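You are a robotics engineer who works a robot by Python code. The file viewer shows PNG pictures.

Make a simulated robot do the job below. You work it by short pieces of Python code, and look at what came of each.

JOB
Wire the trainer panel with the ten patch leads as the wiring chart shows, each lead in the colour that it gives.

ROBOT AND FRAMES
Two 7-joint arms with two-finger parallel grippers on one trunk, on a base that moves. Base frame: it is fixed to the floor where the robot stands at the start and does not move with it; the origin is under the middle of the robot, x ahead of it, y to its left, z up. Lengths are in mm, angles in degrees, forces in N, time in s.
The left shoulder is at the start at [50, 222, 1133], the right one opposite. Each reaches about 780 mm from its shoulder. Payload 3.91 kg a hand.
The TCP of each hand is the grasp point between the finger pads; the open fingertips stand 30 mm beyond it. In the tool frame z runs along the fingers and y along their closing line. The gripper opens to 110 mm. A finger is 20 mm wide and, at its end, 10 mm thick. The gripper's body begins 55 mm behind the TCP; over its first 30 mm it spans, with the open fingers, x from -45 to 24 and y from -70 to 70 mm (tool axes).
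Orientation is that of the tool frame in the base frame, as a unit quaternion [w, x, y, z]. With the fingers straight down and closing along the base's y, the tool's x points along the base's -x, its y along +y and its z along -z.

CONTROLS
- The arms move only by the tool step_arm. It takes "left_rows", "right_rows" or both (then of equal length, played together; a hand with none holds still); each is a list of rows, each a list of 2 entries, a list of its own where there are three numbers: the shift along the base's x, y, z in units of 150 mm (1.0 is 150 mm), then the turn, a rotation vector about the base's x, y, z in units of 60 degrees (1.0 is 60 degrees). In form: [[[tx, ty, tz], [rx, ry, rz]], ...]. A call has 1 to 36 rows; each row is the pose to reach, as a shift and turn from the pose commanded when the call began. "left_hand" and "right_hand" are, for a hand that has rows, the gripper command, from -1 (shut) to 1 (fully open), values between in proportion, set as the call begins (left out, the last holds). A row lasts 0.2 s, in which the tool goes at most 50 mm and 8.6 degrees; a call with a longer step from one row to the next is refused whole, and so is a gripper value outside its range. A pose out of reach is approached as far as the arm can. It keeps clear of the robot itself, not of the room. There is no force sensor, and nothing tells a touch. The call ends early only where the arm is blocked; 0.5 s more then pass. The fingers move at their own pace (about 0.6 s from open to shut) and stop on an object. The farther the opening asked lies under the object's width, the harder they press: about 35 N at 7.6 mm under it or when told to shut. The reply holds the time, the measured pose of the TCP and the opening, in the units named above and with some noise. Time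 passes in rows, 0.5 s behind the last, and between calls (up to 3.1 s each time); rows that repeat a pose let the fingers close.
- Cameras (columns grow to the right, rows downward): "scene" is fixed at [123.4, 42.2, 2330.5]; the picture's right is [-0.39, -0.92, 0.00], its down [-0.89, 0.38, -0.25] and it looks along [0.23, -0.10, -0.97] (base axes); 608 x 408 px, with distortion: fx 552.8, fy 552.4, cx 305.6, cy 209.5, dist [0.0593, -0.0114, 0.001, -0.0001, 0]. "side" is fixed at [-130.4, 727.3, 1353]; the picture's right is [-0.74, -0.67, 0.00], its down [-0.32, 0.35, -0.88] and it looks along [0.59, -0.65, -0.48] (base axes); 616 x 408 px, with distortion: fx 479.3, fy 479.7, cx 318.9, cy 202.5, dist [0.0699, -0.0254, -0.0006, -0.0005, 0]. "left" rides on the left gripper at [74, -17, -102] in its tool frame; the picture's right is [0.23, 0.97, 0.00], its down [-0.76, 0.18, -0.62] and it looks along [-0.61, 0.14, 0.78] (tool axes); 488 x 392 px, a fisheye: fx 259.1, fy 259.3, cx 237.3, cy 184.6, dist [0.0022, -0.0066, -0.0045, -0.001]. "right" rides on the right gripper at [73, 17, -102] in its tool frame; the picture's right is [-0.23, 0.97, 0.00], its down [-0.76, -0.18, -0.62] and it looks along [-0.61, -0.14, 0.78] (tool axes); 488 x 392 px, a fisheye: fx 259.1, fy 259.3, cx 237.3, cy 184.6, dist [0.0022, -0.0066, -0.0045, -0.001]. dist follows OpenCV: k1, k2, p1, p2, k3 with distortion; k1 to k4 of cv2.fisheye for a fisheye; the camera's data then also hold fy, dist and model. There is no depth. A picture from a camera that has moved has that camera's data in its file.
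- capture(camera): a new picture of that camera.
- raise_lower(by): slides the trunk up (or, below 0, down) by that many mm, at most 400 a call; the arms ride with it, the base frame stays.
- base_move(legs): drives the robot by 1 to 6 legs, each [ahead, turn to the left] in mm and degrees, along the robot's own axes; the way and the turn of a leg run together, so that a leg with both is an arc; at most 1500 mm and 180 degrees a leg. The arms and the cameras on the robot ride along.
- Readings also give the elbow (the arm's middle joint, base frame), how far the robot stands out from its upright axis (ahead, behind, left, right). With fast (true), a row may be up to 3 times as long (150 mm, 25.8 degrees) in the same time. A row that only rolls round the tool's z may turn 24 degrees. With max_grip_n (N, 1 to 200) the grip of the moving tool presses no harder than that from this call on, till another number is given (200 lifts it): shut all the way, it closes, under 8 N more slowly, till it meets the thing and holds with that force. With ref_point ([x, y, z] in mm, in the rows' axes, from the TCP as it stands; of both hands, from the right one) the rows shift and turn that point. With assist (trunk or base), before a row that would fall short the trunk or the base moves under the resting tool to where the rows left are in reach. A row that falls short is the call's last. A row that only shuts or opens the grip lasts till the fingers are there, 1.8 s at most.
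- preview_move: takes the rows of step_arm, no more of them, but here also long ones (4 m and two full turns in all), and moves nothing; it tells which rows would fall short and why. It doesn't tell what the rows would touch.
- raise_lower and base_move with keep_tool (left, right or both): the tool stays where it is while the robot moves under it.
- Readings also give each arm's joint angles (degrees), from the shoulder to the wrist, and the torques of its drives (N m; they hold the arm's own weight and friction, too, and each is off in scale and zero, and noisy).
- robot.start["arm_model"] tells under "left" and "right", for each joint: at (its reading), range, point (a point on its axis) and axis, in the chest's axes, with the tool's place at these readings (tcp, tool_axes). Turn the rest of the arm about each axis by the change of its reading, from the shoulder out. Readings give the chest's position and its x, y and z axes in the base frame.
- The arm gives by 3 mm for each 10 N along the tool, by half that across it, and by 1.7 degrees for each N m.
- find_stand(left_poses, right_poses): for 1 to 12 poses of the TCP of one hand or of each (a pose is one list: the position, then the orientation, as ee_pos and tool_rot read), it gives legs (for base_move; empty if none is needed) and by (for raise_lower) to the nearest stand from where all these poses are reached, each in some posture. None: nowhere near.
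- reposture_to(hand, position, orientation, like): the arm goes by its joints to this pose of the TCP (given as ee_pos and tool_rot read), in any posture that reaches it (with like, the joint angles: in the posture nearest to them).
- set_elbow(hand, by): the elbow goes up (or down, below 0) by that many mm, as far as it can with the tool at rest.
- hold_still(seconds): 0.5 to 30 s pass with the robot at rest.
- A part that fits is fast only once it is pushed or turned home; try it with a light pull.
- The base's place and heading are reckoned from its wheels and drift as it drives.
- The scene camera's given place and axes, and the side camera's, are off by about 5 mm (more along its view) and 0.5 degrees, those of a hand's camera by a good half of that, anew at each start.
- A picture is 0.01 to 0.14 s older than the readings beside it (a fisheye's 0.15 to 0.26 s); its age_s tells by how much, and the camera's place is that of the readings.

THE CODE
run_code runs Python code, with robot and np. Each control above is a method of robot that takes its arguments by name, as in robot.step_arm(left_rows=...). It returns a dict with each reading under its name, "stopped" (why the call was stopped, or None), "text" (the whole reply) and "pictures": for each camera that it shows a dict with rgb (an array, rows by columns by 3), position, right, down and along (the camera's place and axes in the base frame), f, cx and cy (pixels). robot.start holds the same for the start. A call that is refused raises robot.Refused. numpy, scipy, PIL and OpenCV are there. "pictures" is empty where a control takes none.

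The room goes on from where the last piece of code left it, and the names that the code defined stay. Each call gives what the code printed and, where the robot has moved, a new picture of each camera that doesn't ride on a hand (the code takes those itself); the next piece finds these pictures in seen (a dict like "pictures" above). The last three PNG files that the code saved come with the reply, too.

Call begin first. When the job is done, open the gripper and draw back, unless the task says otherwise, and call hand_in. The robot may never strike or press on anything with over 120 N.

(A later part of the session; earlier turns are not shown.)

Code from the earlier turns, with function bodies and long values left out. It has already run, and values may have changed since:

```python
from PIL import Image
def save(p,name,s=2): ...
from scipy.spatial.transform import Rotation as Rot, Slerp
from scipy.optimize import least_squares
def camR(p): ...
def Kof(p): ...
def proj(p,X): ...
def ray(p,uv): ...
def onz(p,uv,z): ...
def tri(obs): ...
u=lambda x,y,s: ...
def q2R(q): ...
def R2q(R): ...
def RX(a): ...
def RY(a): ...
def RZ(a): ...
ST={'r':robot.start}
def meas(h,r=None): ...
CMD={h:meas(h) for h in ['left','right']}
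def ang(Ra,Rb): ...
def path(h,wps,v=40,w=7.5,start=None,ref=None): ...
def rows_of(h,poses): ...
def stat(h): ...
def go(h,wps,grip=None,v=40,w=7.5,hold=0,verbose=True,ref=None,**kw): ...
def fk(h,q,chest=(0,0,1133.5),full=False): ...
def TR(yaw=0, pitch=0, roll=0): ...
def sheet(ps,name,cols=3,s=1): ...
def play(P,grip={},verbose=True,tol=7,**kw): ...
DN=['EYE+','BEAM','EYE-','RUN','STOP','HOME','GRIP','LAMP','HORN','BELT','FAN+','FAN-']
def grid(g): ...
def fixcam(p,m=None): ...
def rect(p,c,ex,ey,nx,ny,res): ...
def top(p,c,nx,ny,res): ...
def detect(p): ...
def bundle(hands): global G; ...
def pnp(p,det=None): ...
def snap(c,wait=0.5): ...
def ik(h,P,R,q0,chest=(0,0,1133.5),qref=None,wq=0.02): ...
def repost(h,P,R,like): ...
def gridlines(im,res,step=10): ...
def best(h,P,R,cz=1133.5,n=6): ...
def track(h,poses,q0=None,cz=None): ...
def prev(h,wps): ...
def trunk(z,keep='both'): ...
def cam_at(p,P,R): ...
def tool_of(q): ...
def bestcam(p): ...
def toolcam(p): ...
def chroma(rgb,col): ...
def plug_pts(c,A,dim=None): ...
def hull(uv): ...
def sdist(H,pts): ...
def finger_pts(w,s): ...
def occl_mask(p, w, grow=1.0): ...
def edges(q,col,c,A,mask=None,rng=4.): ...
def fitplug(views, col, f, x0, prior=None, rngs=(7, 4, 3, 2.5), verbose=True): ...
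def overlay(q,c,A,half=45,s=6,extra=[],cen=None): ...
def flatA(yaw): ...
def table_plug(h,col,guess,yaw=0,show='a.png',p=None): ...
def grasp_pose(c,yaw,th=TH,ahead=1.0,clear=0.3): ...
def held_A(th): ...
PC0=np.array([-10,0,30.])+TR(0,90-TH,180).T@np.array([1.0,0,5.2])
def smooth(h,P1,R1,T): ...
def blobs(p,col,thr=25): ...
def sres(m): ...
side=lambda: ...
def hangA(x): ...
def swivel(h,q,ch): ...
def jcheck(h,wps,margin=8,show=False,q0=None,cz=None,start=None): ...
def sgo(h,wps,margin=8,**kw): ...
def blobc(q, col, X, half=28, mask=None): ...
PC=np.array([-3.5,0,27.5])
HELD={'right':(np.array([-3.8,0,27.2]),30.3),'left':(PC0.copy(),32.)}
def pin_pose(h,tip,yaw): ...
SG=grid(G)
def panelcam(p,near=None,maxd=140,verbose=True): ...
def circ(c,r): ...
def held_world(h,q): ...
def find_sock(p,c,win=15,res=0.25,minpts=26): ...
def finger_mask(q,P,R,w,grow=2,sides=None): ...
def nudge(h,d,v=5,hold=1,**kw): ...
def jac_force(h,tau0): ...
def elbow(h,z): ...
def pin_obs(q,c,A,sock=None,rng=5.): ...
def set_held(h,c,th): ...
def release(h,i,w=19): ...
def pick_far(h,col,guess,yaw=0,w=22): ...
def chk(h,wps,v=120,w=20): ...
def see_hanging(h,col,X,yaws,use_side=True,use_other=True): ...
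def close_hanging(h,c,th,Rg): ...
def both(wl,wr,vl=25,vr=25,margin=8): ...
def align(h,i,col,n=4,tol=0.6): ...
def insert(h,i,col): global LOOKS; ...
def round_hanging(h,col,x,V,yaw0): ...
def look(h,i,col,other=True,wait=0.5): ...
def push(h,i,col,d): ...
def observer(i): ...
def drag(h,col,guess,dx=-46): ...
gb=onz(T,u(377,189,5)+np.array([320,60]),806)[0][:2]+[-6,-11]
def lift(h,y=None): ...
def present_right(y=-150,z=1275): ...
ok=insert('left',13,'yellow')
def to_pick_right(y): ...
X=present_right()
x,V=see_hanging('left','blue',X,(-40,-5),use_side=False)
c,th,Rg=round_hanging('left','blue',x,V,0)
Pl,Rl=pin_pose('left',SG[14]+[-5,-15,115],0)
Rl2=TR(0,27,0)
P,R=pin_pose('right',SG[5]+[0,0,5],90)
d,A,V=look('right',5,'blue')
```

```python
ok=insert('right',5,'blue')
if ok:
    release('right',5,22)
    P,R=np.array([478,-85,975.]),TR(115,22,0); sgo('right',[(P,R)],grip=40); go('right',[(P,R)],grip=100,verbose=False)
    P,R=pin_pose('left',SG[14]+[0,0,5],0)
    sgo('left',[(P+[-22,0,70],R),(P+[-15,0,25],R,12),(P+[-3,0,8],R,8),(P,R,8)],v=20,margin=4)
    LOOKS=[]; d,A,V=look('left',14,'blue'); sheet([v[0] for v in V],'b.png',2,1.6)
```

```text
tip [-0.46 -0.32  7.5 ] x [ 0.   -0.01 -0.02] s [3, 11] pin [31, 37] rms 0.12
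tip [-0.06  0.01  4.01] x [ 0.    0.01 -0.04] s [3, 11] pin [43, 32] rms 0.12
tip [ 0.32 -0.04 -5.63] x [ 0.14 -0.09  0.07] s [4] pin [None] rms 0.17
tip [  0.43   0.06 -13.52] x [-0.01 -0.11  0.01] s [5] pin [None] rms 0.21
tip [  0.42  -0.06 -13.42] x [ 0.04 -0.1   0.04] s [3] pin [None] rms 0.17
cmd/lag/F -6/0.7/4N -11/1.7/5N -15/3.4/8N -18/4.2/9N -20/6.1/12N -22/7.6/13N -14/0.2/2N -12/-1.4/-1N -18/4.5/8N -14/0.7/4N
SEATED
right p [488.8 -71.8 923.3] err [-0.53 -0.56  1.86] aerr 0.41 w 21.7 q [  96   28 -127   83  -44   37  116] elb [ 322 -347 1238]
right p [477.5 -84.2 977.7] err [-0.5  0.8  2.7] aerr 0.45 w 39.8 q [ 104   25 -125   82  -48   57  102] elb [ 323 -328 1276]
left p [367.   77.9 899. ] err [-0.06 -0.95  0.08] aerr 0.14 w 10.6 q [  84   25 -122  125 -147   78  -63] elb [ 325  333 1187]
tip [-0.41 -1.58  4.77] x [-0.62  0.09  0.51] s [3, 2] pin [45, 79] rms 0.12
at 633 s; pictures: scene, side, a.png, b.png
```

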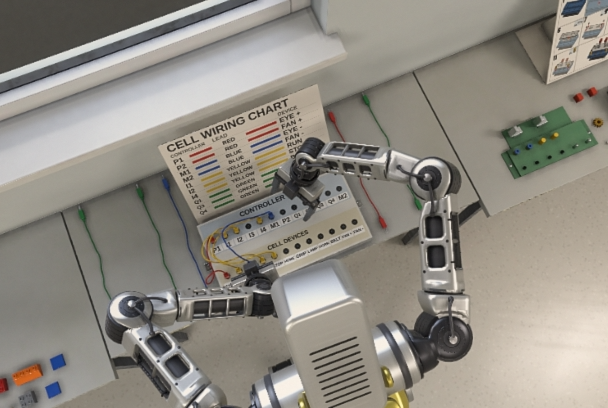

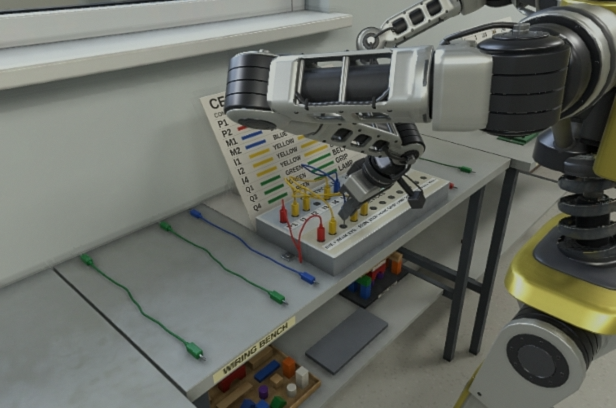

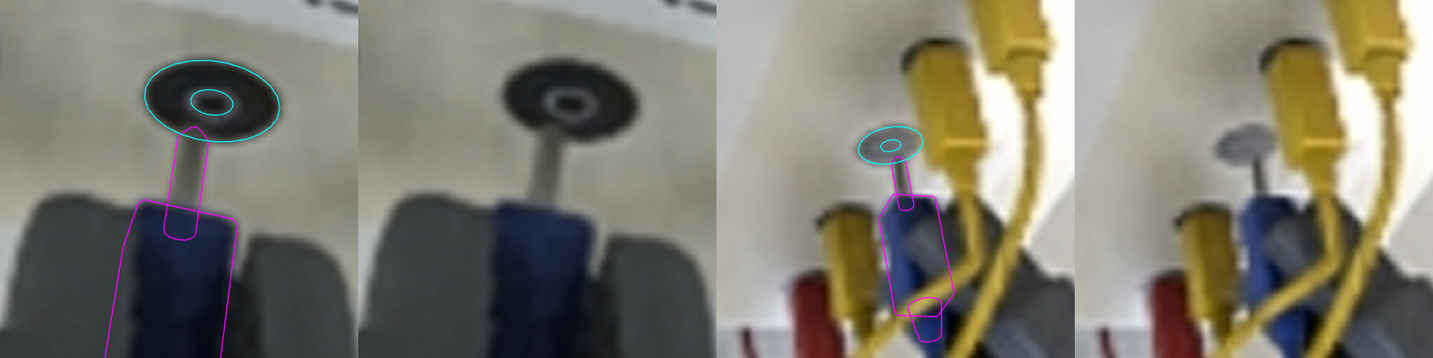

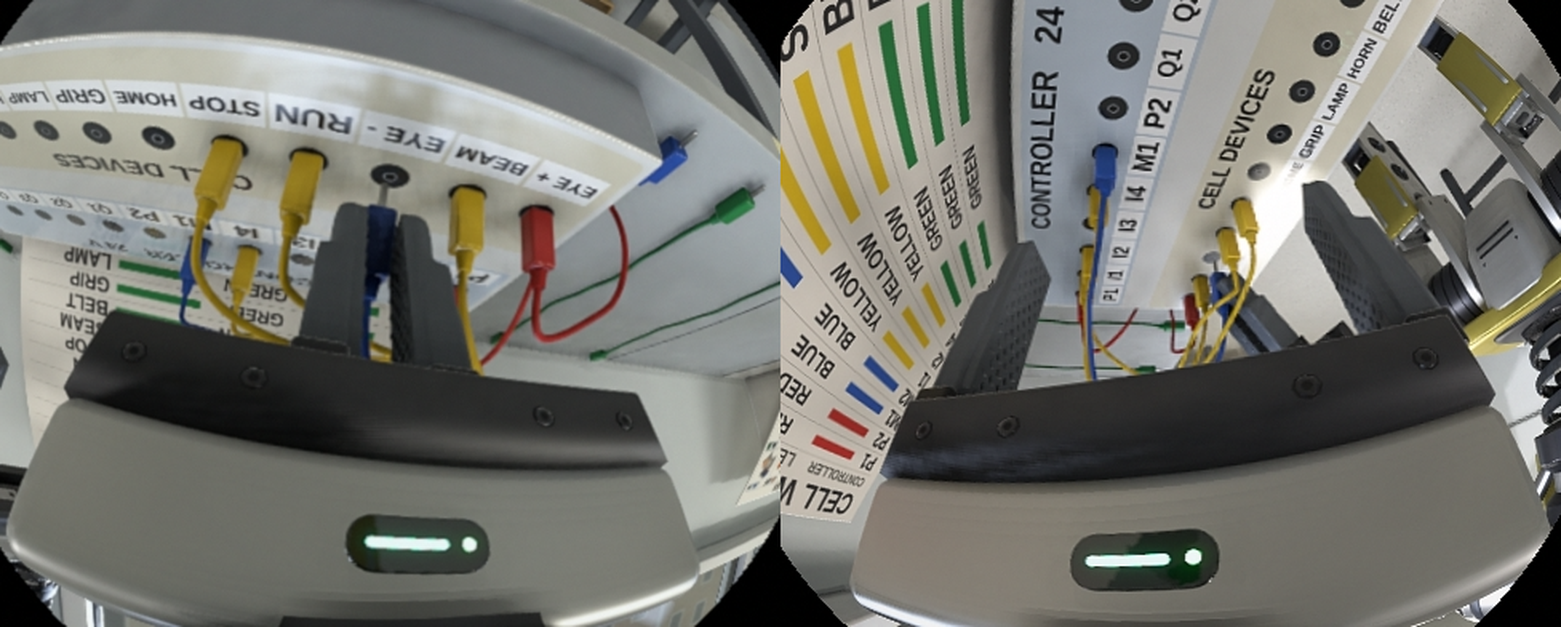

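```python
ok=insert('left',14,'blue')
if ok:
    release('left',14,18)
    P=CMD['left'][0]
    sgo('left',[([340,P[1],1000],TR(0,20,0)),([360,P[1]+40,1080],TR(0,10,0)),([400,250,1085],TR(0,5,0))],margin=3)
    a=snap('right')
    to_pick_right(-380)
    sgo('right',[([640,-350,900],TR(20,50,180))],grip=60)
    b=snap('right'); sheet([a,b],'b.png',2,2)
```

```text
tip [-0.37 -1.51  5.  ] x [ 0.01 -0.   -0.02] s [3, 2] pin [48, 77] rms 0.10
tip [ 0.08 -0.65  3.88] x [ 0.12 -0.03 -0.25] s [3, 2] pin [44, 73] rms 0.10
tip [ 0.09 -0.67  3.91] x [-0.05 -0.01  0.02] s [3, 2] pin [45, 70] rms 0.10
tip [ 0.03 -0.69  3.86] x [0.07 0.   0.02] s [3, 2] pin [44, 68] rms 0.10
tip [0.35 0.35 4.01] x [-0.04  0.01  0.06] s [3, 2] pin [47, 76] rms 0.11
tip [ 0.21  0.14 -5.64] x [ 0.04  0.06 -0.  ] s [3] pin [None] rms 0.20
tip [  0.2    0.01 -14.15] x [0.25 0.04 0.03] s [2] pin [None] rms 0.26
tip [  0.37  -0.05 -14.23] x [ 0.1   0.06 -0.  ] s [2] pin [None] rms 0.21
cmd/lag/F -6/-0.3/4N -11/2.2/5N -15/0.8/9N -18/2.3/9N -20/4.2/14N -22/5.7/17N -14/-1.6/1N -12/-3.2/-2N -18/2.6/12N -14/-1.1/0N
SEATED
left p [337.4  79.8 923.7] err [ 0.13 -1.34 -0.2 ] aerr 0.13 w 17.8 q [  86   25 -120  133 -145   85  -60] elb [ 327  334 1190]
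left p [ 401.7  248.5 1088.1] err [ 1.7 -1.5  3.1] aerr 0.25 w 17.8 q [ 106   61  -99  117  -84   88 -125] elb [ 203  476 1266]
   right [ 476. -348.  978.] [ 118.   57. -139.   98.  -84.   55.   45.] e 0.0 BAD
   right [ 480. -380.  970.] [ 118.   62. -141.   97.  -88.   50.   32.] e 0.0 BAD
Traceback (most recent call last):
  File "code71", line 8, in <module>
    to_pick_right(-380)
    ~~~~~~~~~~~~~^^^^^^
  File "code68", line 3, in to_pick_right
    sgo('right',[([460,-220,1010],TR(130,10,0)),([480,max(y,-480),970],TR(0,15,180))],grip=26,verbose=False)
    ~~~^^^^^^^^^^^^^^^^^^^^^^^^^^^^^^^^^^^^^^^^^^^^^^^^^^^^^^^^^^^^^^^^^^^^^^^^^^^^^^^^^^^^^^^^^^^^^^^^^^^^^
  File "code26", line 19, in sgo
    if not jcheck(h,wps,margin)[0] or not chk(h,wps): raise RuntimeError('preview')
                                                      ^^^^^^^^^^^^^^^^^^^^^^^^^^^^^
RuntimeError: preview
at 653 s; pictures: scene, side, a.png
```

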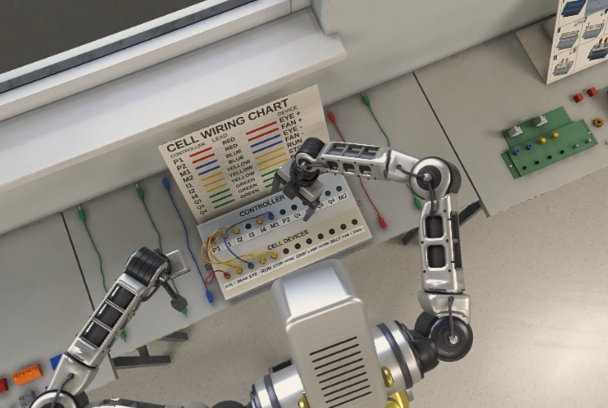

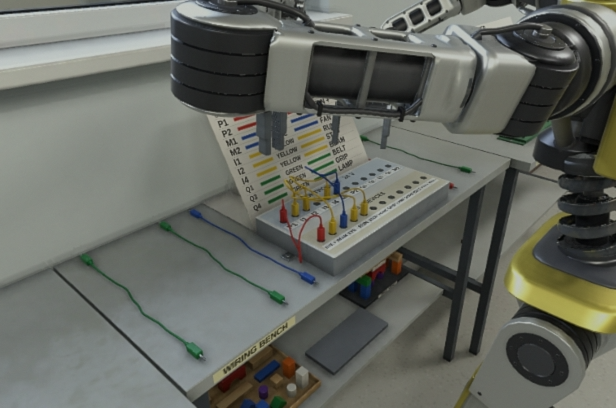

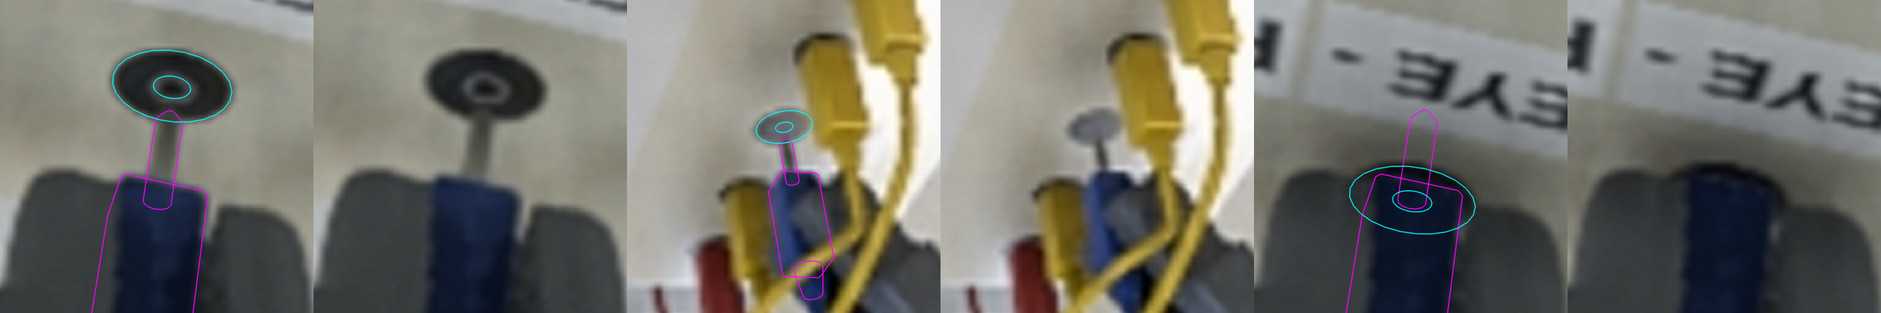

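```python
def to_pick_right(y):
    sgo('right',[([460,-200,1020],TR(120,15,0))],grip=26,verbose=False); elbow('right',1200)
    sgo('right',[([480,max(y,-480),970],TR(0,15,180))],verbose=False)
    trunk(1060); elbow('right',1030)
to_pick_right(-380)
sgo('right',[([630,-365,890],TR(22,52,180))],grip=60)
b=snap('right'); sheet([b],'b.png',1,2.5)
```

```text
right p [ 461.2 -198.1 1021. ] err [1.2 1.9 1. ] aerr 0.39 w 25.4 q [ 83  47 -83  92 -80  89 104] elb [ 263 -426 1199]
trunk [-0.8, -0.2, 1061.0] None
left p [ 401.4  247.6 1086.8] err [ 1.4 -2.4  1.8] aerr 0.12 w 17.8 q [ 123   54  -91  102  -68  108 -128] elb [ 212  450 1167]
right p [ 481.  -380.8  972.4] err [ 1.  -0.8  2.4] aerr 0.46 w 25.4 q [ 94  68 -78  96 -94  92  27] elb [ 176 -492 1071]
right p [ 480.8 -380.8  972.2] err [-0.2  0.  -0.2] aerr 0.00 w 25.4 q [  75   65  -52   96 -102  101   26] elb [ 189 -484 1037]
right p [ 628.9 -366.   888.6] err [-1.1 -1.  -1.4] aerr 0.44 w 59.3 q [  57   56  -48   76 -100   47  -14] elb [ 208 -457  974]
at 665 s; pictures: scene, side, b.png
```

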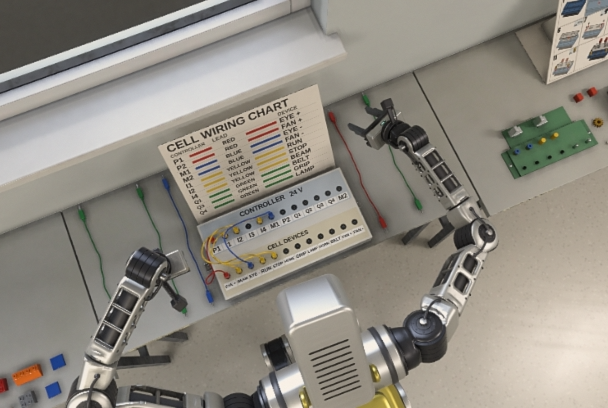

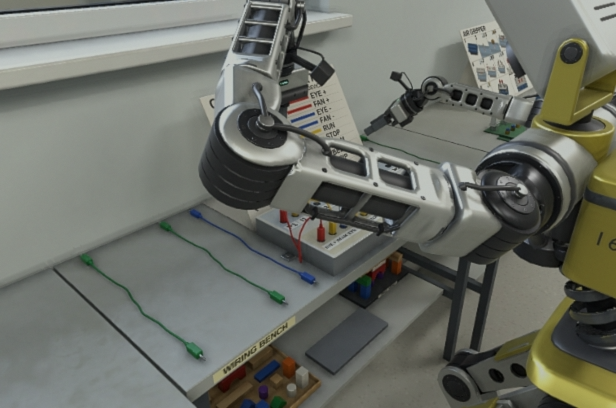

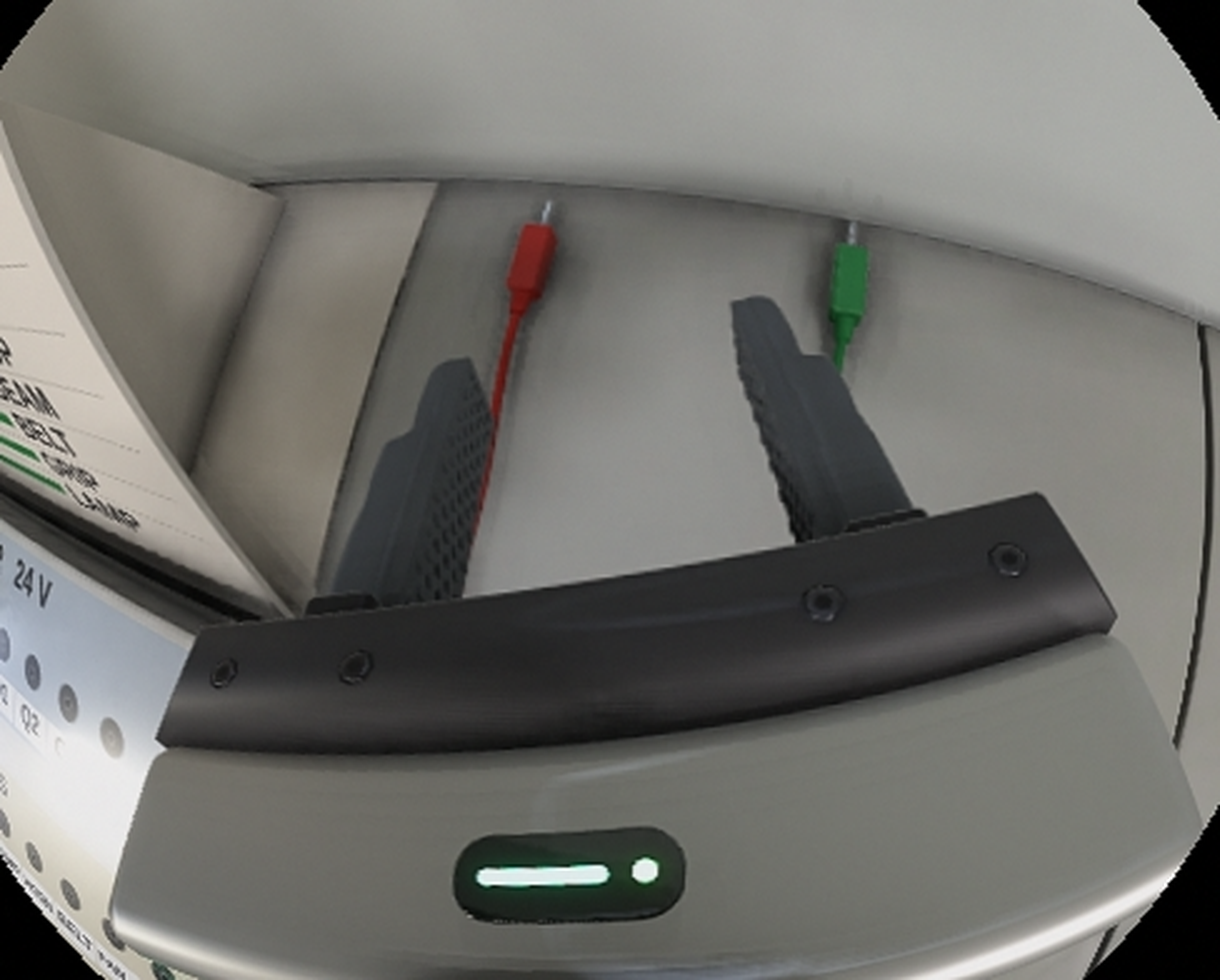

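```python
q=bestcam(b)
print(onz(q,[u(437,184,2.5),u(350,445,2.5),u(325,570,2.5)],802))
for uv in (u(2,130,2.5),u(100,330,2.5),u(190,473,2.5),u(285,605,2.5)):
    v=ray(q,uv)[0]; o=q['position']; t=(545+0.745*(o[2]-845)-o[0])/(v[0]-0.745*v[2]); print(o+t*v)
c,yw,im,q,n,rms=table_plug('right','red',onz(q,u(531,260,2.5),808)[0],0,p=b); print(c,yw)
cg,ywg,im,q,n,rms=table_plug('right','green',onz(q,u(850,280,2.5),808)[0],0,p=b); print(cg,ywg)
for yaw in (10,15,20,25):
    P,R=grasp_pose(c,yaw); pts=np.array([(x,y,z) for x in(-46,24) for y in(-63,63) for z in(-55,-115)])@R.T+P; cam=P+R@[90,17,-120]
    print(yaw,'max y body',pts[:,1].max(),'wrist',P-190*R[:,2],'cam',cam)
```

```text
[[ 744.44 -249.38  802.  ]
 [ 627.14 -250.24  802.  ]
 [ 578.64 -253.53  802.  ]]
[ 645.15 -272.86  979.43]
[ 620.78 -286.45  946.71]
[ 601.81 -295.24  921.26]
[ 578.77 -303.4   890.34]
fit [ 708.84 -304.6     0.22] n [69] rms 0.15
[ 708.84 -304.6   805.5 ] 0.2210182223706955
fit [ 718.86 -420.44    0.53] n [71] rms 0.25
[ 718.86 -420.44  805.5 ] 0.5257630357971157
10 max y body -252.11933220638215 wrist [ 529.34 -336.25  925.36] cam [ 637.72 -334.4   964.59]
15 max y body -257.9989835396094 wrist [ 532.78 -351.78  925.36] cam [ 640.59 -340.49  964.59]
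20 max y body -264.2332964833347 wrist [ 537.56 -366.94  925.36] cam [ 643.98 -346.3   964.59]
25 max y body -270.7748241516753 wrist [ 543.65 -381.63  925.36] cam [ 647.86 -351.79  964.59]
at 665 s; pictures: none, as the robot has not moved
```

```python
def turn_plug(h,col,c,yaw):
    P,R=grasp_pose(c,yaw,clear=1.5)
    sgo(h,[(P+RZ(yaw)@[-30,0,45],R)],grip=36,verbose=False)
    c,yw,im,q,n,rms=table_plug(h,col,c,0); off=tool_of(q)[0]-CMD[h][0]; P,R=grasp_pose(c,yaw,clear=1.5,ahead=-2)
    sgo(h,[(P-off+[0,0,25],R),(P-off,R,6)],verbose=False)
    for w in (26,20,15): go(h,[(P-off,R)],grip=w,hold=1,verbose=False)
    go(h,[(P-off,R)],grip=0,hold=3); go(h,[(P-off,R)],grip=24,hold=2,verbose=False)
    go(h,[(P-off+[0,0,25],R,8)],verbose=False)
    c,yw,im,q,n,rms=table_plug(h,col,c,yaw*0.8); Image.fromarray(im).save('b.png'); return c,yw
c,yw=turn_plug('right','red',c,22); print(c,yw)
```

```text
fit [ 709.67 -304.63    0.03] n [84] rms 0.20
right p [ 693.4 -310.2  824.8] err [-0.32  1.45 -1.33] aerr 0.39 w 10.7 q [  56   39  -49   57 -101   34  -24] elb [ 258 -399  940]
fit [ 711.14 -305.13   12.98] n [107] rms 0.39
[ 711.14 -305.13  805.5 ] 12.975169230816107
at 674 s; pictures: scene, side, b.png
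```

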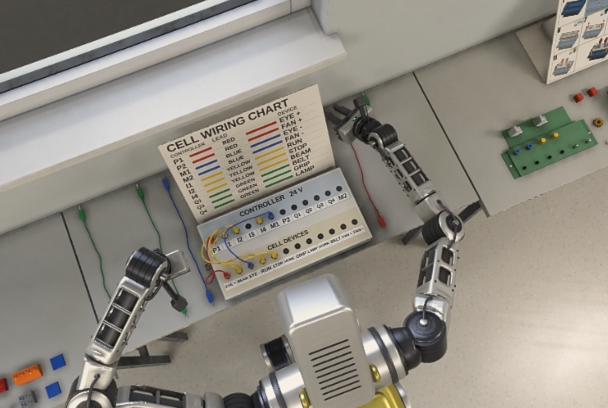

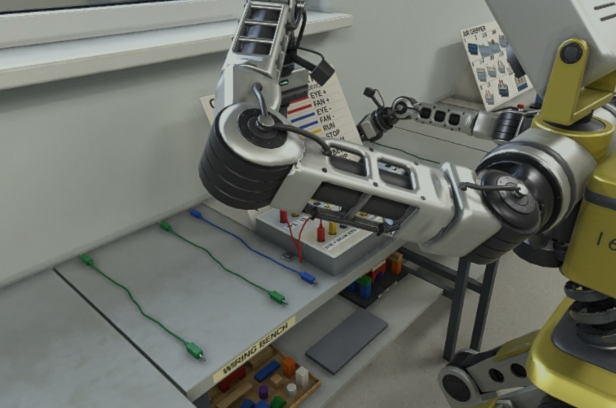

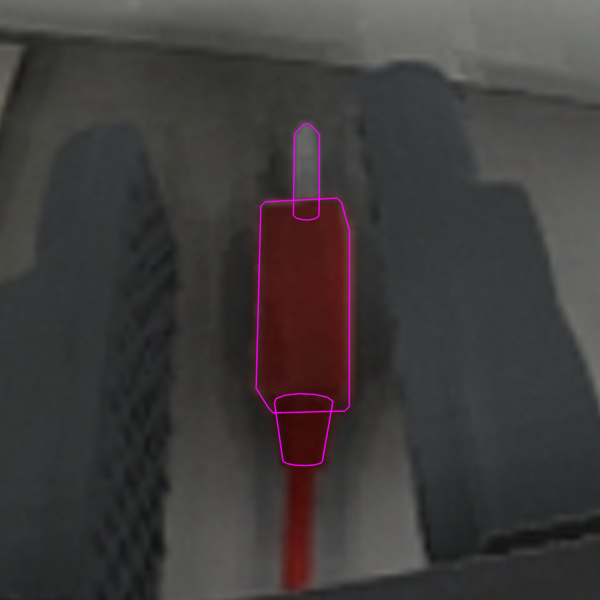

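```python
def pick_yawed(h,col,c,yw,yaw):
    P,R=grasp_pose(c,yaw); p=snap(h); off=tool_of(bestcam(p))[0]-CMD[h][0]
    sgo(h,[(P-off+[0,0,20],R),(P-off+[0,0,10],R,10)],grip=24,verbose=False)
    c2,yw2,im2,q,n,rms=table_plug(h,col,c,yw); assert n>35 and rms<0.9 and np.linalg.norm(c-c2)<4
    P,R=grasp_pose(c2,yaw,ahead=1.5); off2=tool_of(q)[0]-CMD[h][0]; off2[2]=(off[2]+off2[2])/2
    go(h,[(P-off2,R,4)],hold=1,verbose=False); go(h,[(P-off2,R)],grip=17,hold=1,verbose=False); go(h,[(P-off2,R)],grip=0,hold=4)
    s=1 if h=='left' else -1
    go(h,[(P-off2+[-6,s*8,25],R,10),(P-off2+[-20,s*60,45],R,15),(P-off2+[-30,s*65,50],TR(0,58,180),15)],verbose=False)
    assert 9<ST['r'][h+'_gripper_width']<12
    set_held(h,PC0+[0,0.5 if h=='left' else -0.2,0.3],32)
    a=snap(h); sheet([im2,overlay(toolcam(a),HELD[h][0],RY(32),60,5)],'b.png',2,0.7)
pick_yawed('right','red',c,yw,20)
lift('right'); X=present_right(y=-215)
x,V=see_hanging('left','red',X,(-40,-5),use_side=False)
```

```text
fit [ 709.69 -305.1    13.01] n [113] rms 0.35
right p [ 688.4 -311.   826.3] err [-1.2   0.6   0.14] aerr 0.35 w 10.8 q [  56   40  -50   60 -105   33  -17] elb [ 254 -402  937]
trunk [-1.0, 0.3, 1226.2] None
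left p [ 401.4  247.5 1085.8] err [ 0.  -0.1 -1. ] aerr 0.11 w 17.8 q [ 107   61 -100  117  -84   88 -125] elb [ 204  476 1269]
right p [ 635.3 -375.7  973.5] err [ 0.3  0.9 -1.5] aerr 0.37 w 10.8 q [  46   52  -50   79 -139   37   31] elb [ 200 -449 1103]
right p [ 519. -380. 1091.] err [-1.  -3.4  1. ] aerr 0.26 w 10.8 q [ 130   72 -136  107 -107   46   42] elb [ 142 -500 1285]
right p [ 450.5 -370.6 1191.7] err [ 0.5 -0.6  1.7] aerr 0.47 w 10.8 q [ 136   68 -118   99  -79   89   28] elb [ 147 -490 1308]
right p [ 439.5 -216.2 1275. ] err [-0.5 -1.2  0. ] aerr 0.25 w 10.8 q [ 136   48 -116   85  -40   91  120] elb [ 202 -431 1372]
left p [ 401.4  247.6 1086.2] err [0.  0.1 0.4] aerr 0.00 w 17.8 q [ 104   61  -97  117  -86   89 -124] elb [ 208  470 1265]
   left [ 350. -155. 1060.] [ 103.  -16.  -99.   93. -105.   86.  -69.] e 0.0 BAD
Traceback (most recent call last):
  File "code75", line 14, in <module>
    lift('right'); X=present_right(y=-215)
                     ~~~~~~~~~~~~~^^^^^^^^
  File "code64", line 14, in present_right
    sgo('left',[([380,100,1110],TR(0,15,0)),([350,y+60,z-215],TR(0,28,0))],grip=70)
    ~~~^^^^^^^^^^^^^^^^^^^^^^^^^^^^^^^^^^^^^^^^^^^^^^^^^^^^^^^^^^^^^^^^^^^^^^^^^^^^
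  File "code26", line 19, in sgo
    if not jcheck(h,wps,margin)[0] or not chk(h,wps): raise RuntimeError('preview')
                                                      ^^^^^^^^^^^^^^^^^^^^^^^^^^^^^
RuntimeError: preview
at 703 s; pictures: scene, side, b.png
```

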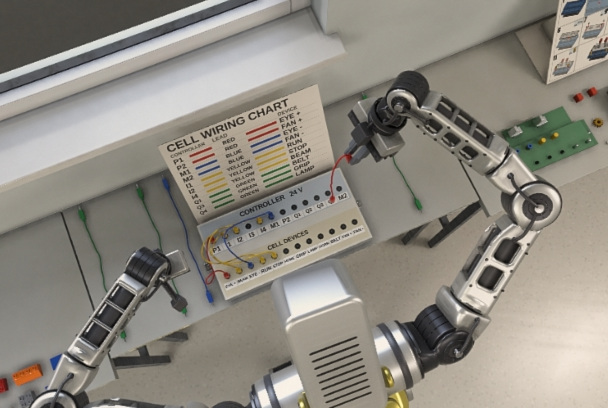

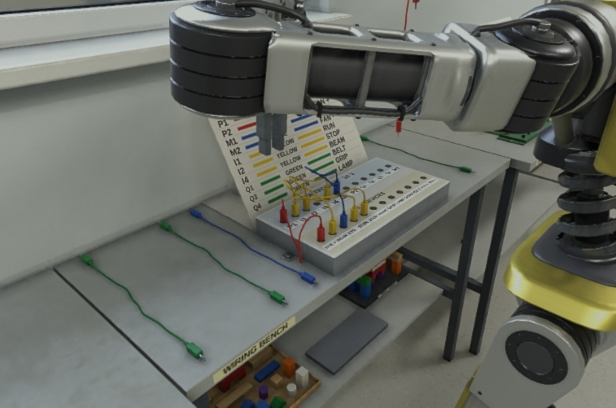

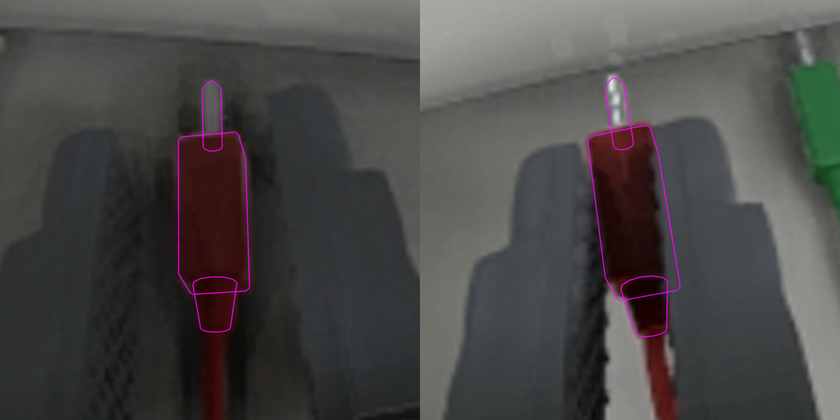

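```python
set_held('left',PC,32)
for i in (18,19,21,22,23):
    for yaw in (0,-15,-30,-45):
        s=''
        for dz in (-14,100):
            P,R=pin_pose('left',SG[i]+[0,0,dz],yaw); q=np.array([92,-3,-104,99,-122,82,-76.]); ch=np.array([0,0,1226.])
            def r(x):
                p,Rt=fk('left',x,ch); return np.r_[(p-P),Rot.from_matrix(Rt@R.T).as_rotvec(degrees=True)*3,0.02*(x-q)]
            f=least_squares(r,q); s+=str(f.x.round())+' '
        print(DN[i-12],yaw,s)
```

```text
GRIP 0 [  79.   -2. -117.  102. -138.   81.  -61.] [  92.    1. -105.  112. -124.   88.  -65.] 
GRIP -15 [  81.    3. -119.  107. -143.   72.  -72.] [  93.    7. -107.  117. -127.   79.  -77.] 
GRIP -30 [  83.    8. -121.  110. -146.   61.  -84.] [  95.   13. -109.  120. -129.   68.  -91.] 
GRIP -45 [  86.   12. -124.  110. -145.   48.  -98.] [  97.   18. -111.  120. -126.   56. -108.] 
LAMP 0 [  78.   -8. -116.   95. -136.   80.  -62.] [  91.   -5. -104.  105. -123.   88.  -65.] 
LAMP -15 [  80.   -3. -118.  101. -140.   72.  -73.] [  93.    1. -106.  111. -126.   79.  -77.] 
LAMP -30 [  82.    2. -120.  104. -143.   61.  -85.] [  94.    6. -107.  114. -127.   69.  -91.] 
LAMP -45 [  85.    6. -122.  105. -142.   49.  -99.] [  95.   12. -109.  115. -125.   58. -108.] 
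BELT 0 [  76.  -20. -115.   79. -132.   79.  -67.] [  90.  -17. -103.   89. -121.   88.  -69.] 
BELT -15 [  78.  -15. -116.   86. -135.   71.  -76.] [  91.  -12. -104.   96. -123.   79.  -80.] 
BELT -30 [  80.  -10. -117.   91. -137.   61.  -88.] [  92.   -6. -105.  101. -124.   70.  -93.] 
BELT -45 [  82.   -5. -119.   93. -136.   50. -101.] [  93.   -1. -106.  103. -122.   60. -109.] 
FAN+ 0 [  74.  -26. -115.   70. -130.   77.  -70.] [  89.  -24. -103.   80. -120.   87.  -72.] 
FAN+ -15 [  77.  -21. -116.   78. -133.   70.  -79.] [  90.  -18. -103.   88. -122.   79.  -82.] 
FAN+ -30 [  79.  -16. -117.   83. -134.   61.  -90.] [  91.  -12. -104.   93. -123.   70.  -95.] 
FAN+ -45 [  81.  -11. -118.   86. -133.   50. -104.] [  92.   -7. -105.   96. -121.   60. -111.] 
FAN- 0 [  72.  -33. -115.   58. -129.   76.  -74.] [  88.  -30. -103.   69. -120.   86.  -76.] 
FAN- -15 [  75.  -27. -115.   68. -131.   69.  -83.] [  89.  -24. -103.   78. -121.   78.  -85.] 
FAN- -30 [  77.  -22. -116.   74. -132.   60.  -94.] [  90.  -18. -103.   85. -121.   70.  -98.] 
FAN- -45 [  79.  -17. -117.   78. -130.   50. -108.] [  90.  -13. -104.   88. -119.   61. -113.]
at 703 s; pictures: none, as the robot has not moved
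```

```python
play({'right':smooth('right',[440,-165,1285],None,2.2)})
sgo('left',[([380,100,1110],TR(0,15,0)),([355,-90,1070],TR(-15,28,0))],grip=70)
X=np.array([430,-165+54,1285-294.])
x,V=see_hanging('left','red',X,(-40,-5),use_side=False)
```

```text
right p [ 438.4 -167.6 1285.1] err [-1.6 -2.6  0.1] aerr 0.25 w 10.8 q [ 136   42 -114   85  -38   88  125] elb [ 218 -408 1389]
left p [ 355.9  -90.8 1072.2] err [ 0.9 -0.8  2.2] aerr 0.38 w 69.8 q [ 103    1  -98  111 -108   82  -81] elb [ 345  209 1292]
tri [ 435.53 -108.89  990.52] [0.2, 0.2]
hang [ 435.09 -108.74  989.52   -0.31    0.9    41.51] 24 0.33032915298309523
at 714 s; pictures: scene, side, a.png
```

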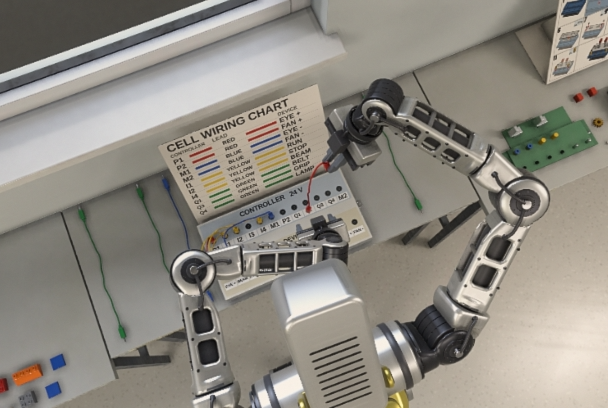

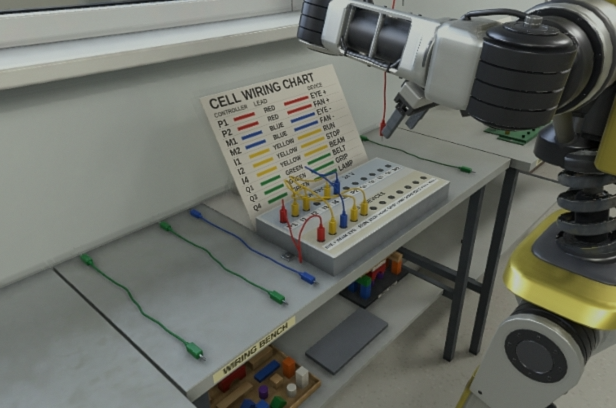

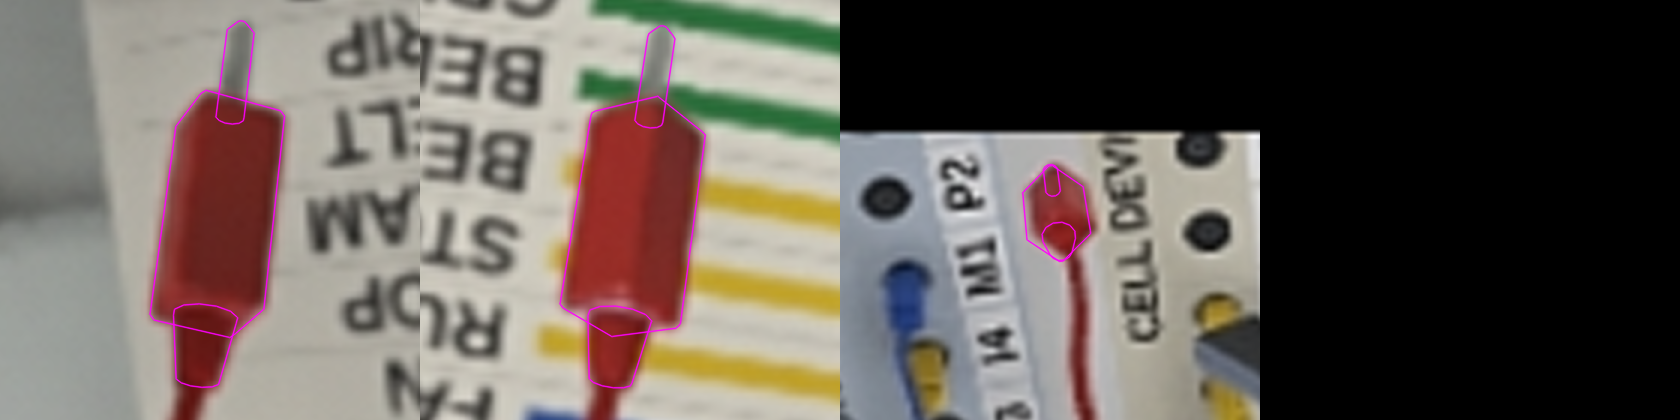

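```python
c,th,Rg=round_hanging('left','red',x,V,-30); close_hanging('left',c,th,Rg)
Rl2=TR(-15,27,0); P,R=pin_pose('right',SG[6]+[0,0,50],90)
sgo('right',[([480,-165,1210],TR(92,28,0))],v=20,verbose=False)
both([([385,-50,1020],Rl2),(np.array([365,0,1008]),Rl2)],[([495,-150,1080],R),([492,-115,980],R),(P,R)],20,20)
P,R=pin_pose('right',SG[6]+[0,0,5],90); sgo('right',[(P,R)],v=10)
LOOKS=[]; d,A,V=look('right',6,'red'); sheet([v[0] for v in V],'b.png',2,1.6)
```

```text
fit [ 434.95 -108.5   989.97   -0.06    0.52   40.14] n [120] rms 0.25
yaw -48.486424523377764 plug in tool [-3.26 -0.3  26.66] th 32.08706560663102
left p [ 423.9  -94.4 1010.7] err [0.61 0.77 0.43] aerr 0.23 w 10.8 q [  96   10 -107  103 -115   52 -124] elb [ 347  257 1256]
left p [ 365.9   -0.6 1008.2] err [ 0.9 -0.6  0.2] aerr 0.46 w 10.8 q [  98   18 -108  124 -120   75  -81] elb [ 336  293 1261]
right p [488.5 -75.9 945.2] err [-0.8  -0.49  1.24] aerr 0.42 w 10.8 q [  96   31 -123   85  -49   40  119] elb [ 315 -359 1245]
right p [487.9 -77.1 899.5] err [-1.4  -1.69  0.54] aerr 0.50 w 10.8 q [  90   29 -123   81  -49   37  115] elb [ 318 -354 1216]
tip [-1.14 -2.03  4.85] x [0.44 0.06 0.36] s [5, 11] pin [43, 27] rms 0.12
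at 727 s; pictures: scene, side, a.png, b.png
```

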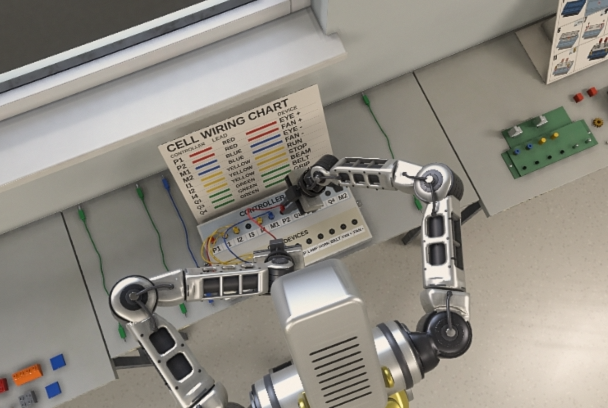

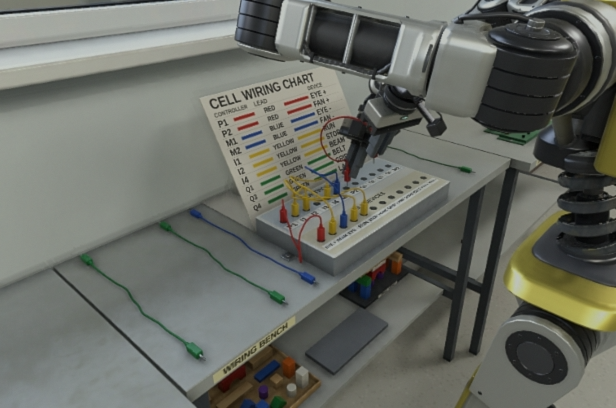

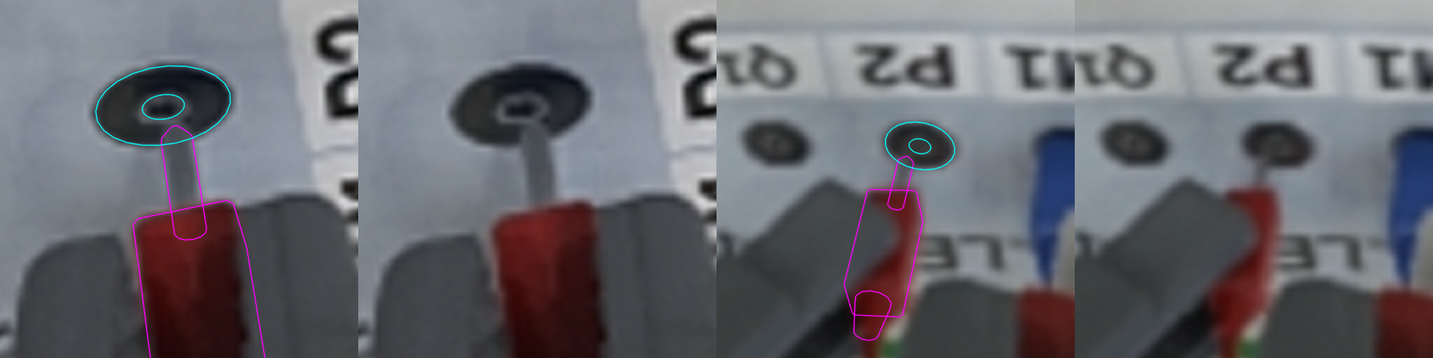

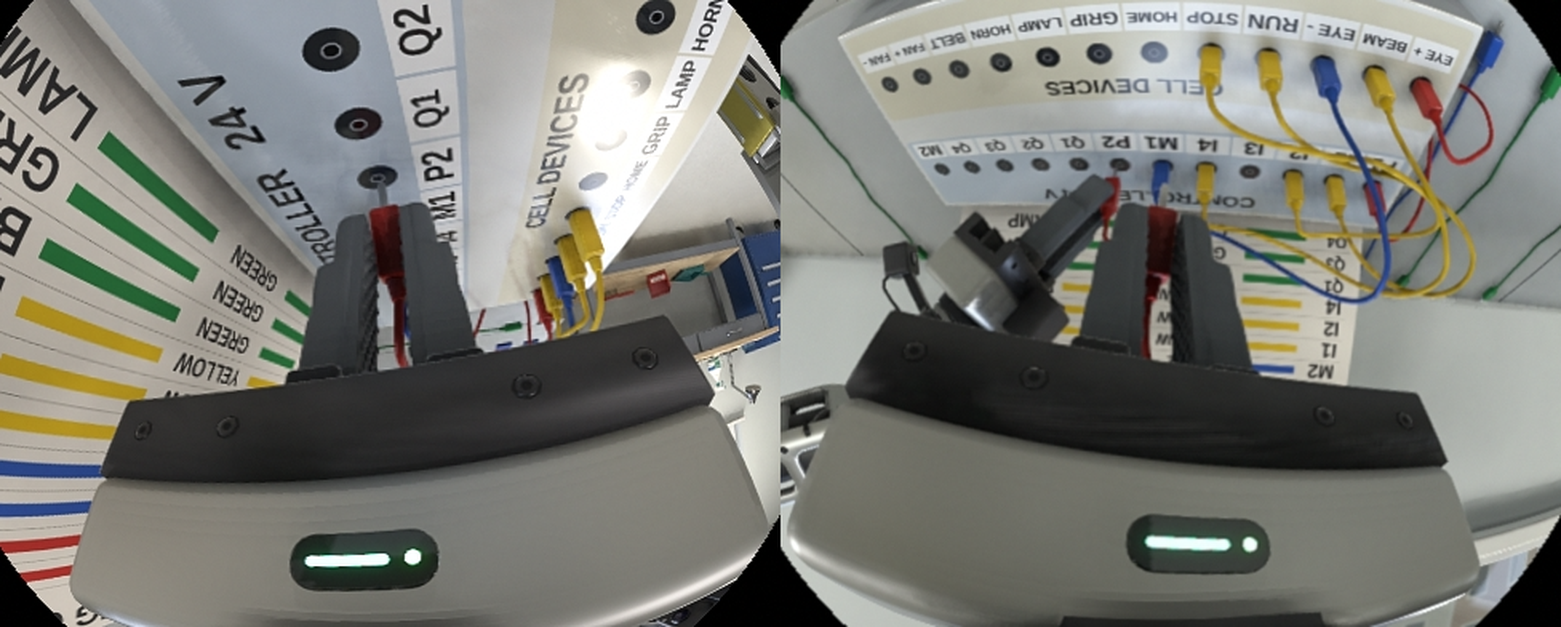

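```python
ok=insert('right',6,'red')
if ok:
    release('right',6,22); Image.open('a.png').save('c.png')
    sgo('right',[([470,-220,980],TR(90,25,0)),(SG[22]+[15,-125,90],TR(80,25,0))],grip=40); go('right',[CMD['right']],grip=110,verbose=False)
    P,R=pin_pose('left',SG[22]+[0,0,5],-35)
    sgo('left',[([368,-90,985],TR(-30,30,0)),(P+[0,0,50],R),(P,R,10)],v=20,margin=4)
    LOOKS=[]; d,A,V=look('left',22,'red'); sheet([v[0] for v in V],'b.png',2,1.6)
```

```text
tip [-1.08 -1.99  5.07] x [ 0.01 -0.01 -0.03] s [5, 11] pin [40, 28] rms 0.10
tip [-0.36 -0.04  2.93] x [0.02 0.01 0.  ] s [4, 11] pin [47, 21] rms 0.10
tip [ 0.23  0.44 -3.64] x [-0.04 -0.   -0.01] s [4] pin [None] rms 0.13
tip [  0.31   0.27 -13.23] x [0.04 0.04 0.01] s [4] pin [None] rms 0.18
tip [  0.28   0.15 -13.1 ] x [0.04 0.02 0.02] s [5] pin [None] rms 0.14
cmd/lag/F -6/3.0/3N -11/3.3/5N -15/6.3/9N -18/4.6/8N -20/6.5/12N -22/7.9/13N -14/0.6/1N -12/-1.0/-3N -18/4.9/6N -14/1.2/2N
SEATED
right p [ 489.9 -104.5  925.5] err [-0.32 -0.78  0.55] aerr 0.54 w 21.9 q [  93   34 -122   83  -49   41  114] elb [ 308 -376 1228]
right p [ 399.2 -320.   935.9] err [-2.11 -2.29  0.84] aerr 0.50 w 39.9 q [ 100   74 -125  102  -67   51  114] elb [ 149 -504 1233]
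left p [ 372.9 -183.   900.4] err [1.27 0.04 1.4 ] aerr 0.18 w 10.8 q [  82  -14 -116   86 -132   58  -94] elb [ 330  137 1181]
tip [ 2.28 -0.1   6.32] x [-0.57  0.1  -0.17] s [8, 7] pin [40, 43] rms 0.10
at 747 s; pictures: scene, side, c.png, a.png, b.png
```

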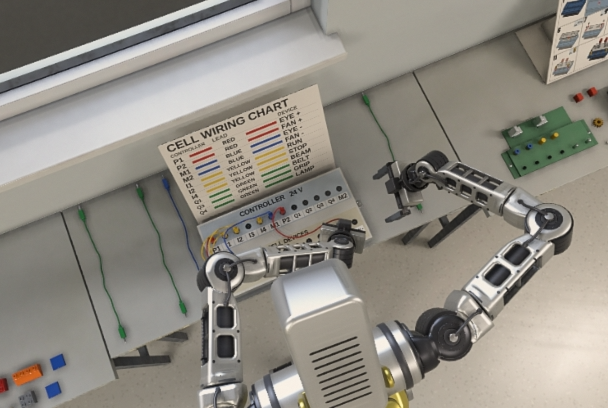

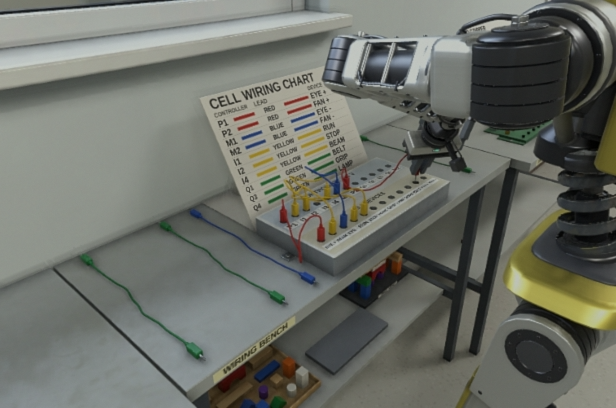

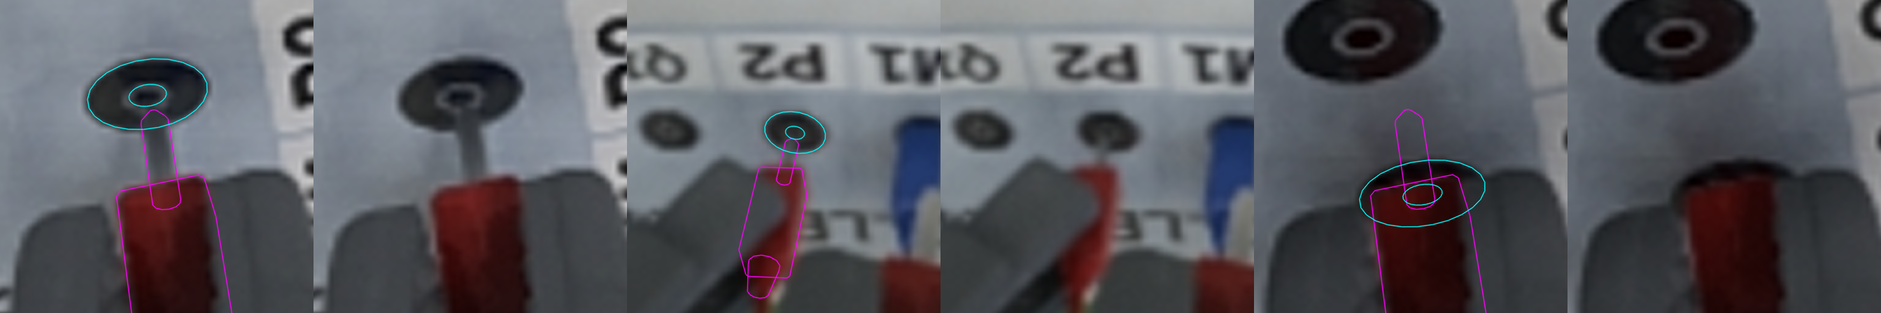

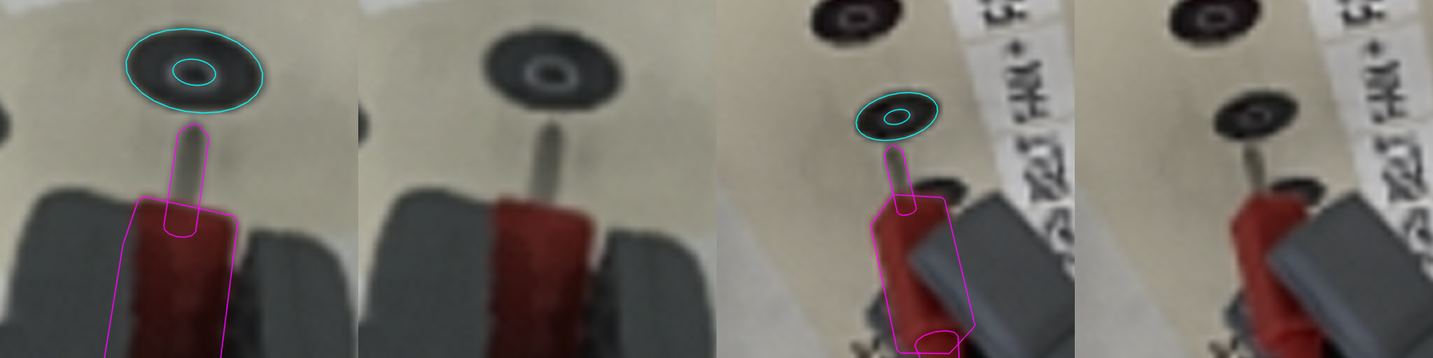

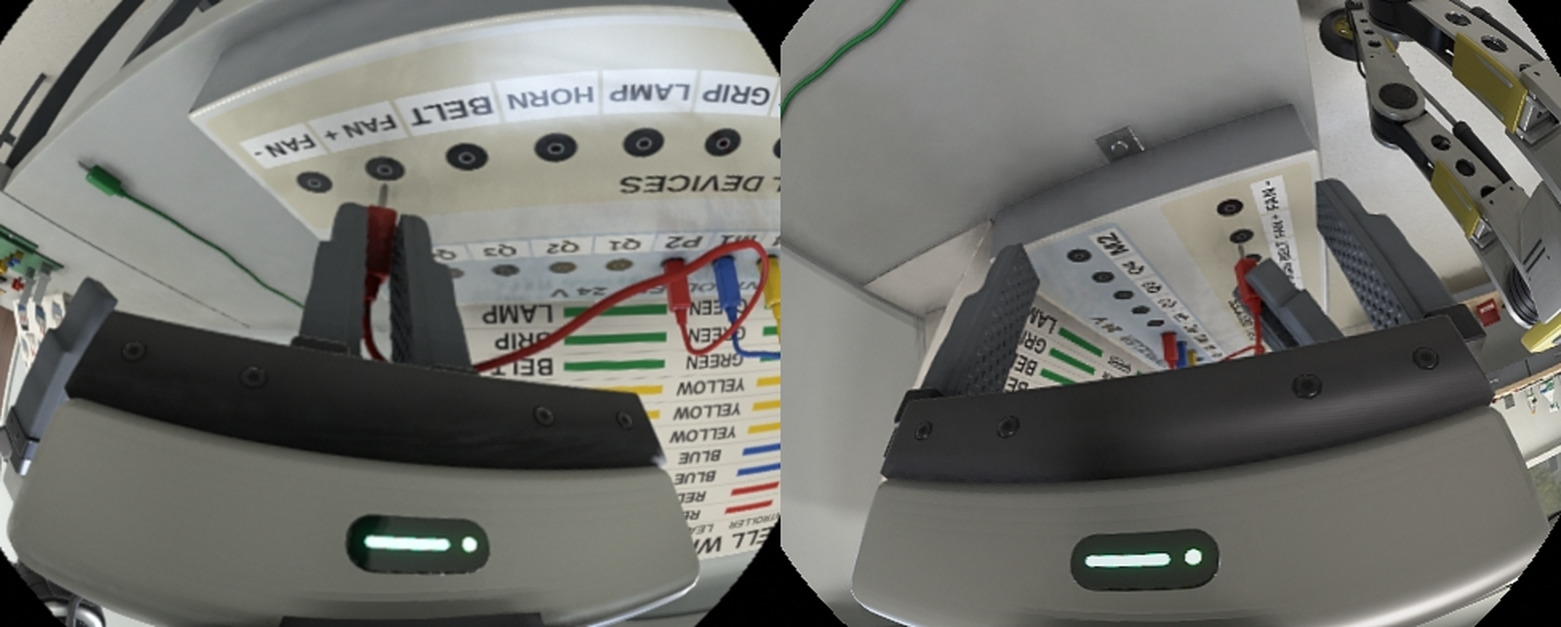

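```python
ok=insert('left',22,'red')
if ok:
    release('left',22,19)
    sgo('left',[([360,-130,1010],TR(-30,20,0)),([420,-90,1030],TR(-10,0,0))],margin=3,grip=60)
    go('left',[CMD['left']],grip=110,verbose=False)
    a=snap('left'); b=snap('right'); sheet([a,b],'b.png',2,2)
```

```text
tip [ 2.33 -0.04  6.4 ] x [0.04 0.01 0.05] s [8, 7] pin [41, 42] rms 0.11
tip [-0.08  0.05  4.07] x [-0.03  0.01 -0.04] s [8, 6] pin [42, 45] rms 0.12
tip [-0.03  0.21 -6.11] x [ 0.09  0.1  -0.  ] s [8] pin [None] rms 0.16
tip [  0.09   0.13 -13.58] x [0.18 0.08 0.06] s [7] pin [None] rms 0.18
tip [  0.     0.15 -13.52] x [0.15 0.09 0.06] s [7] pin [None] rms 0.16
cmd/lag/F -6/0.6/5N -11/3.1/7N -15/3.6/9N -18/5.5/11N -20/7.4/15N -22/8.9/20N -14/1.6/5N -12/-0.1/2N -18/5.8/9N -14/2.0/5N
SEATED
left p [ 345.9 -163.8  922.7] err [0.82 2.   0.17] aerr 0.37 w 18.7 q [  85  -11 -114   97 -133   64  -89] elb [ 338  147 1197]
left p [ 419.4  -88.  1030.5] err [-0.6  2.   0.5] aerr 0.21 w 60.0 q [  94   -3  -97   77  -84   84 -111] elb [ 346  189 1248]
at 764 s; pictures: scene, side, a.png, b.png
```

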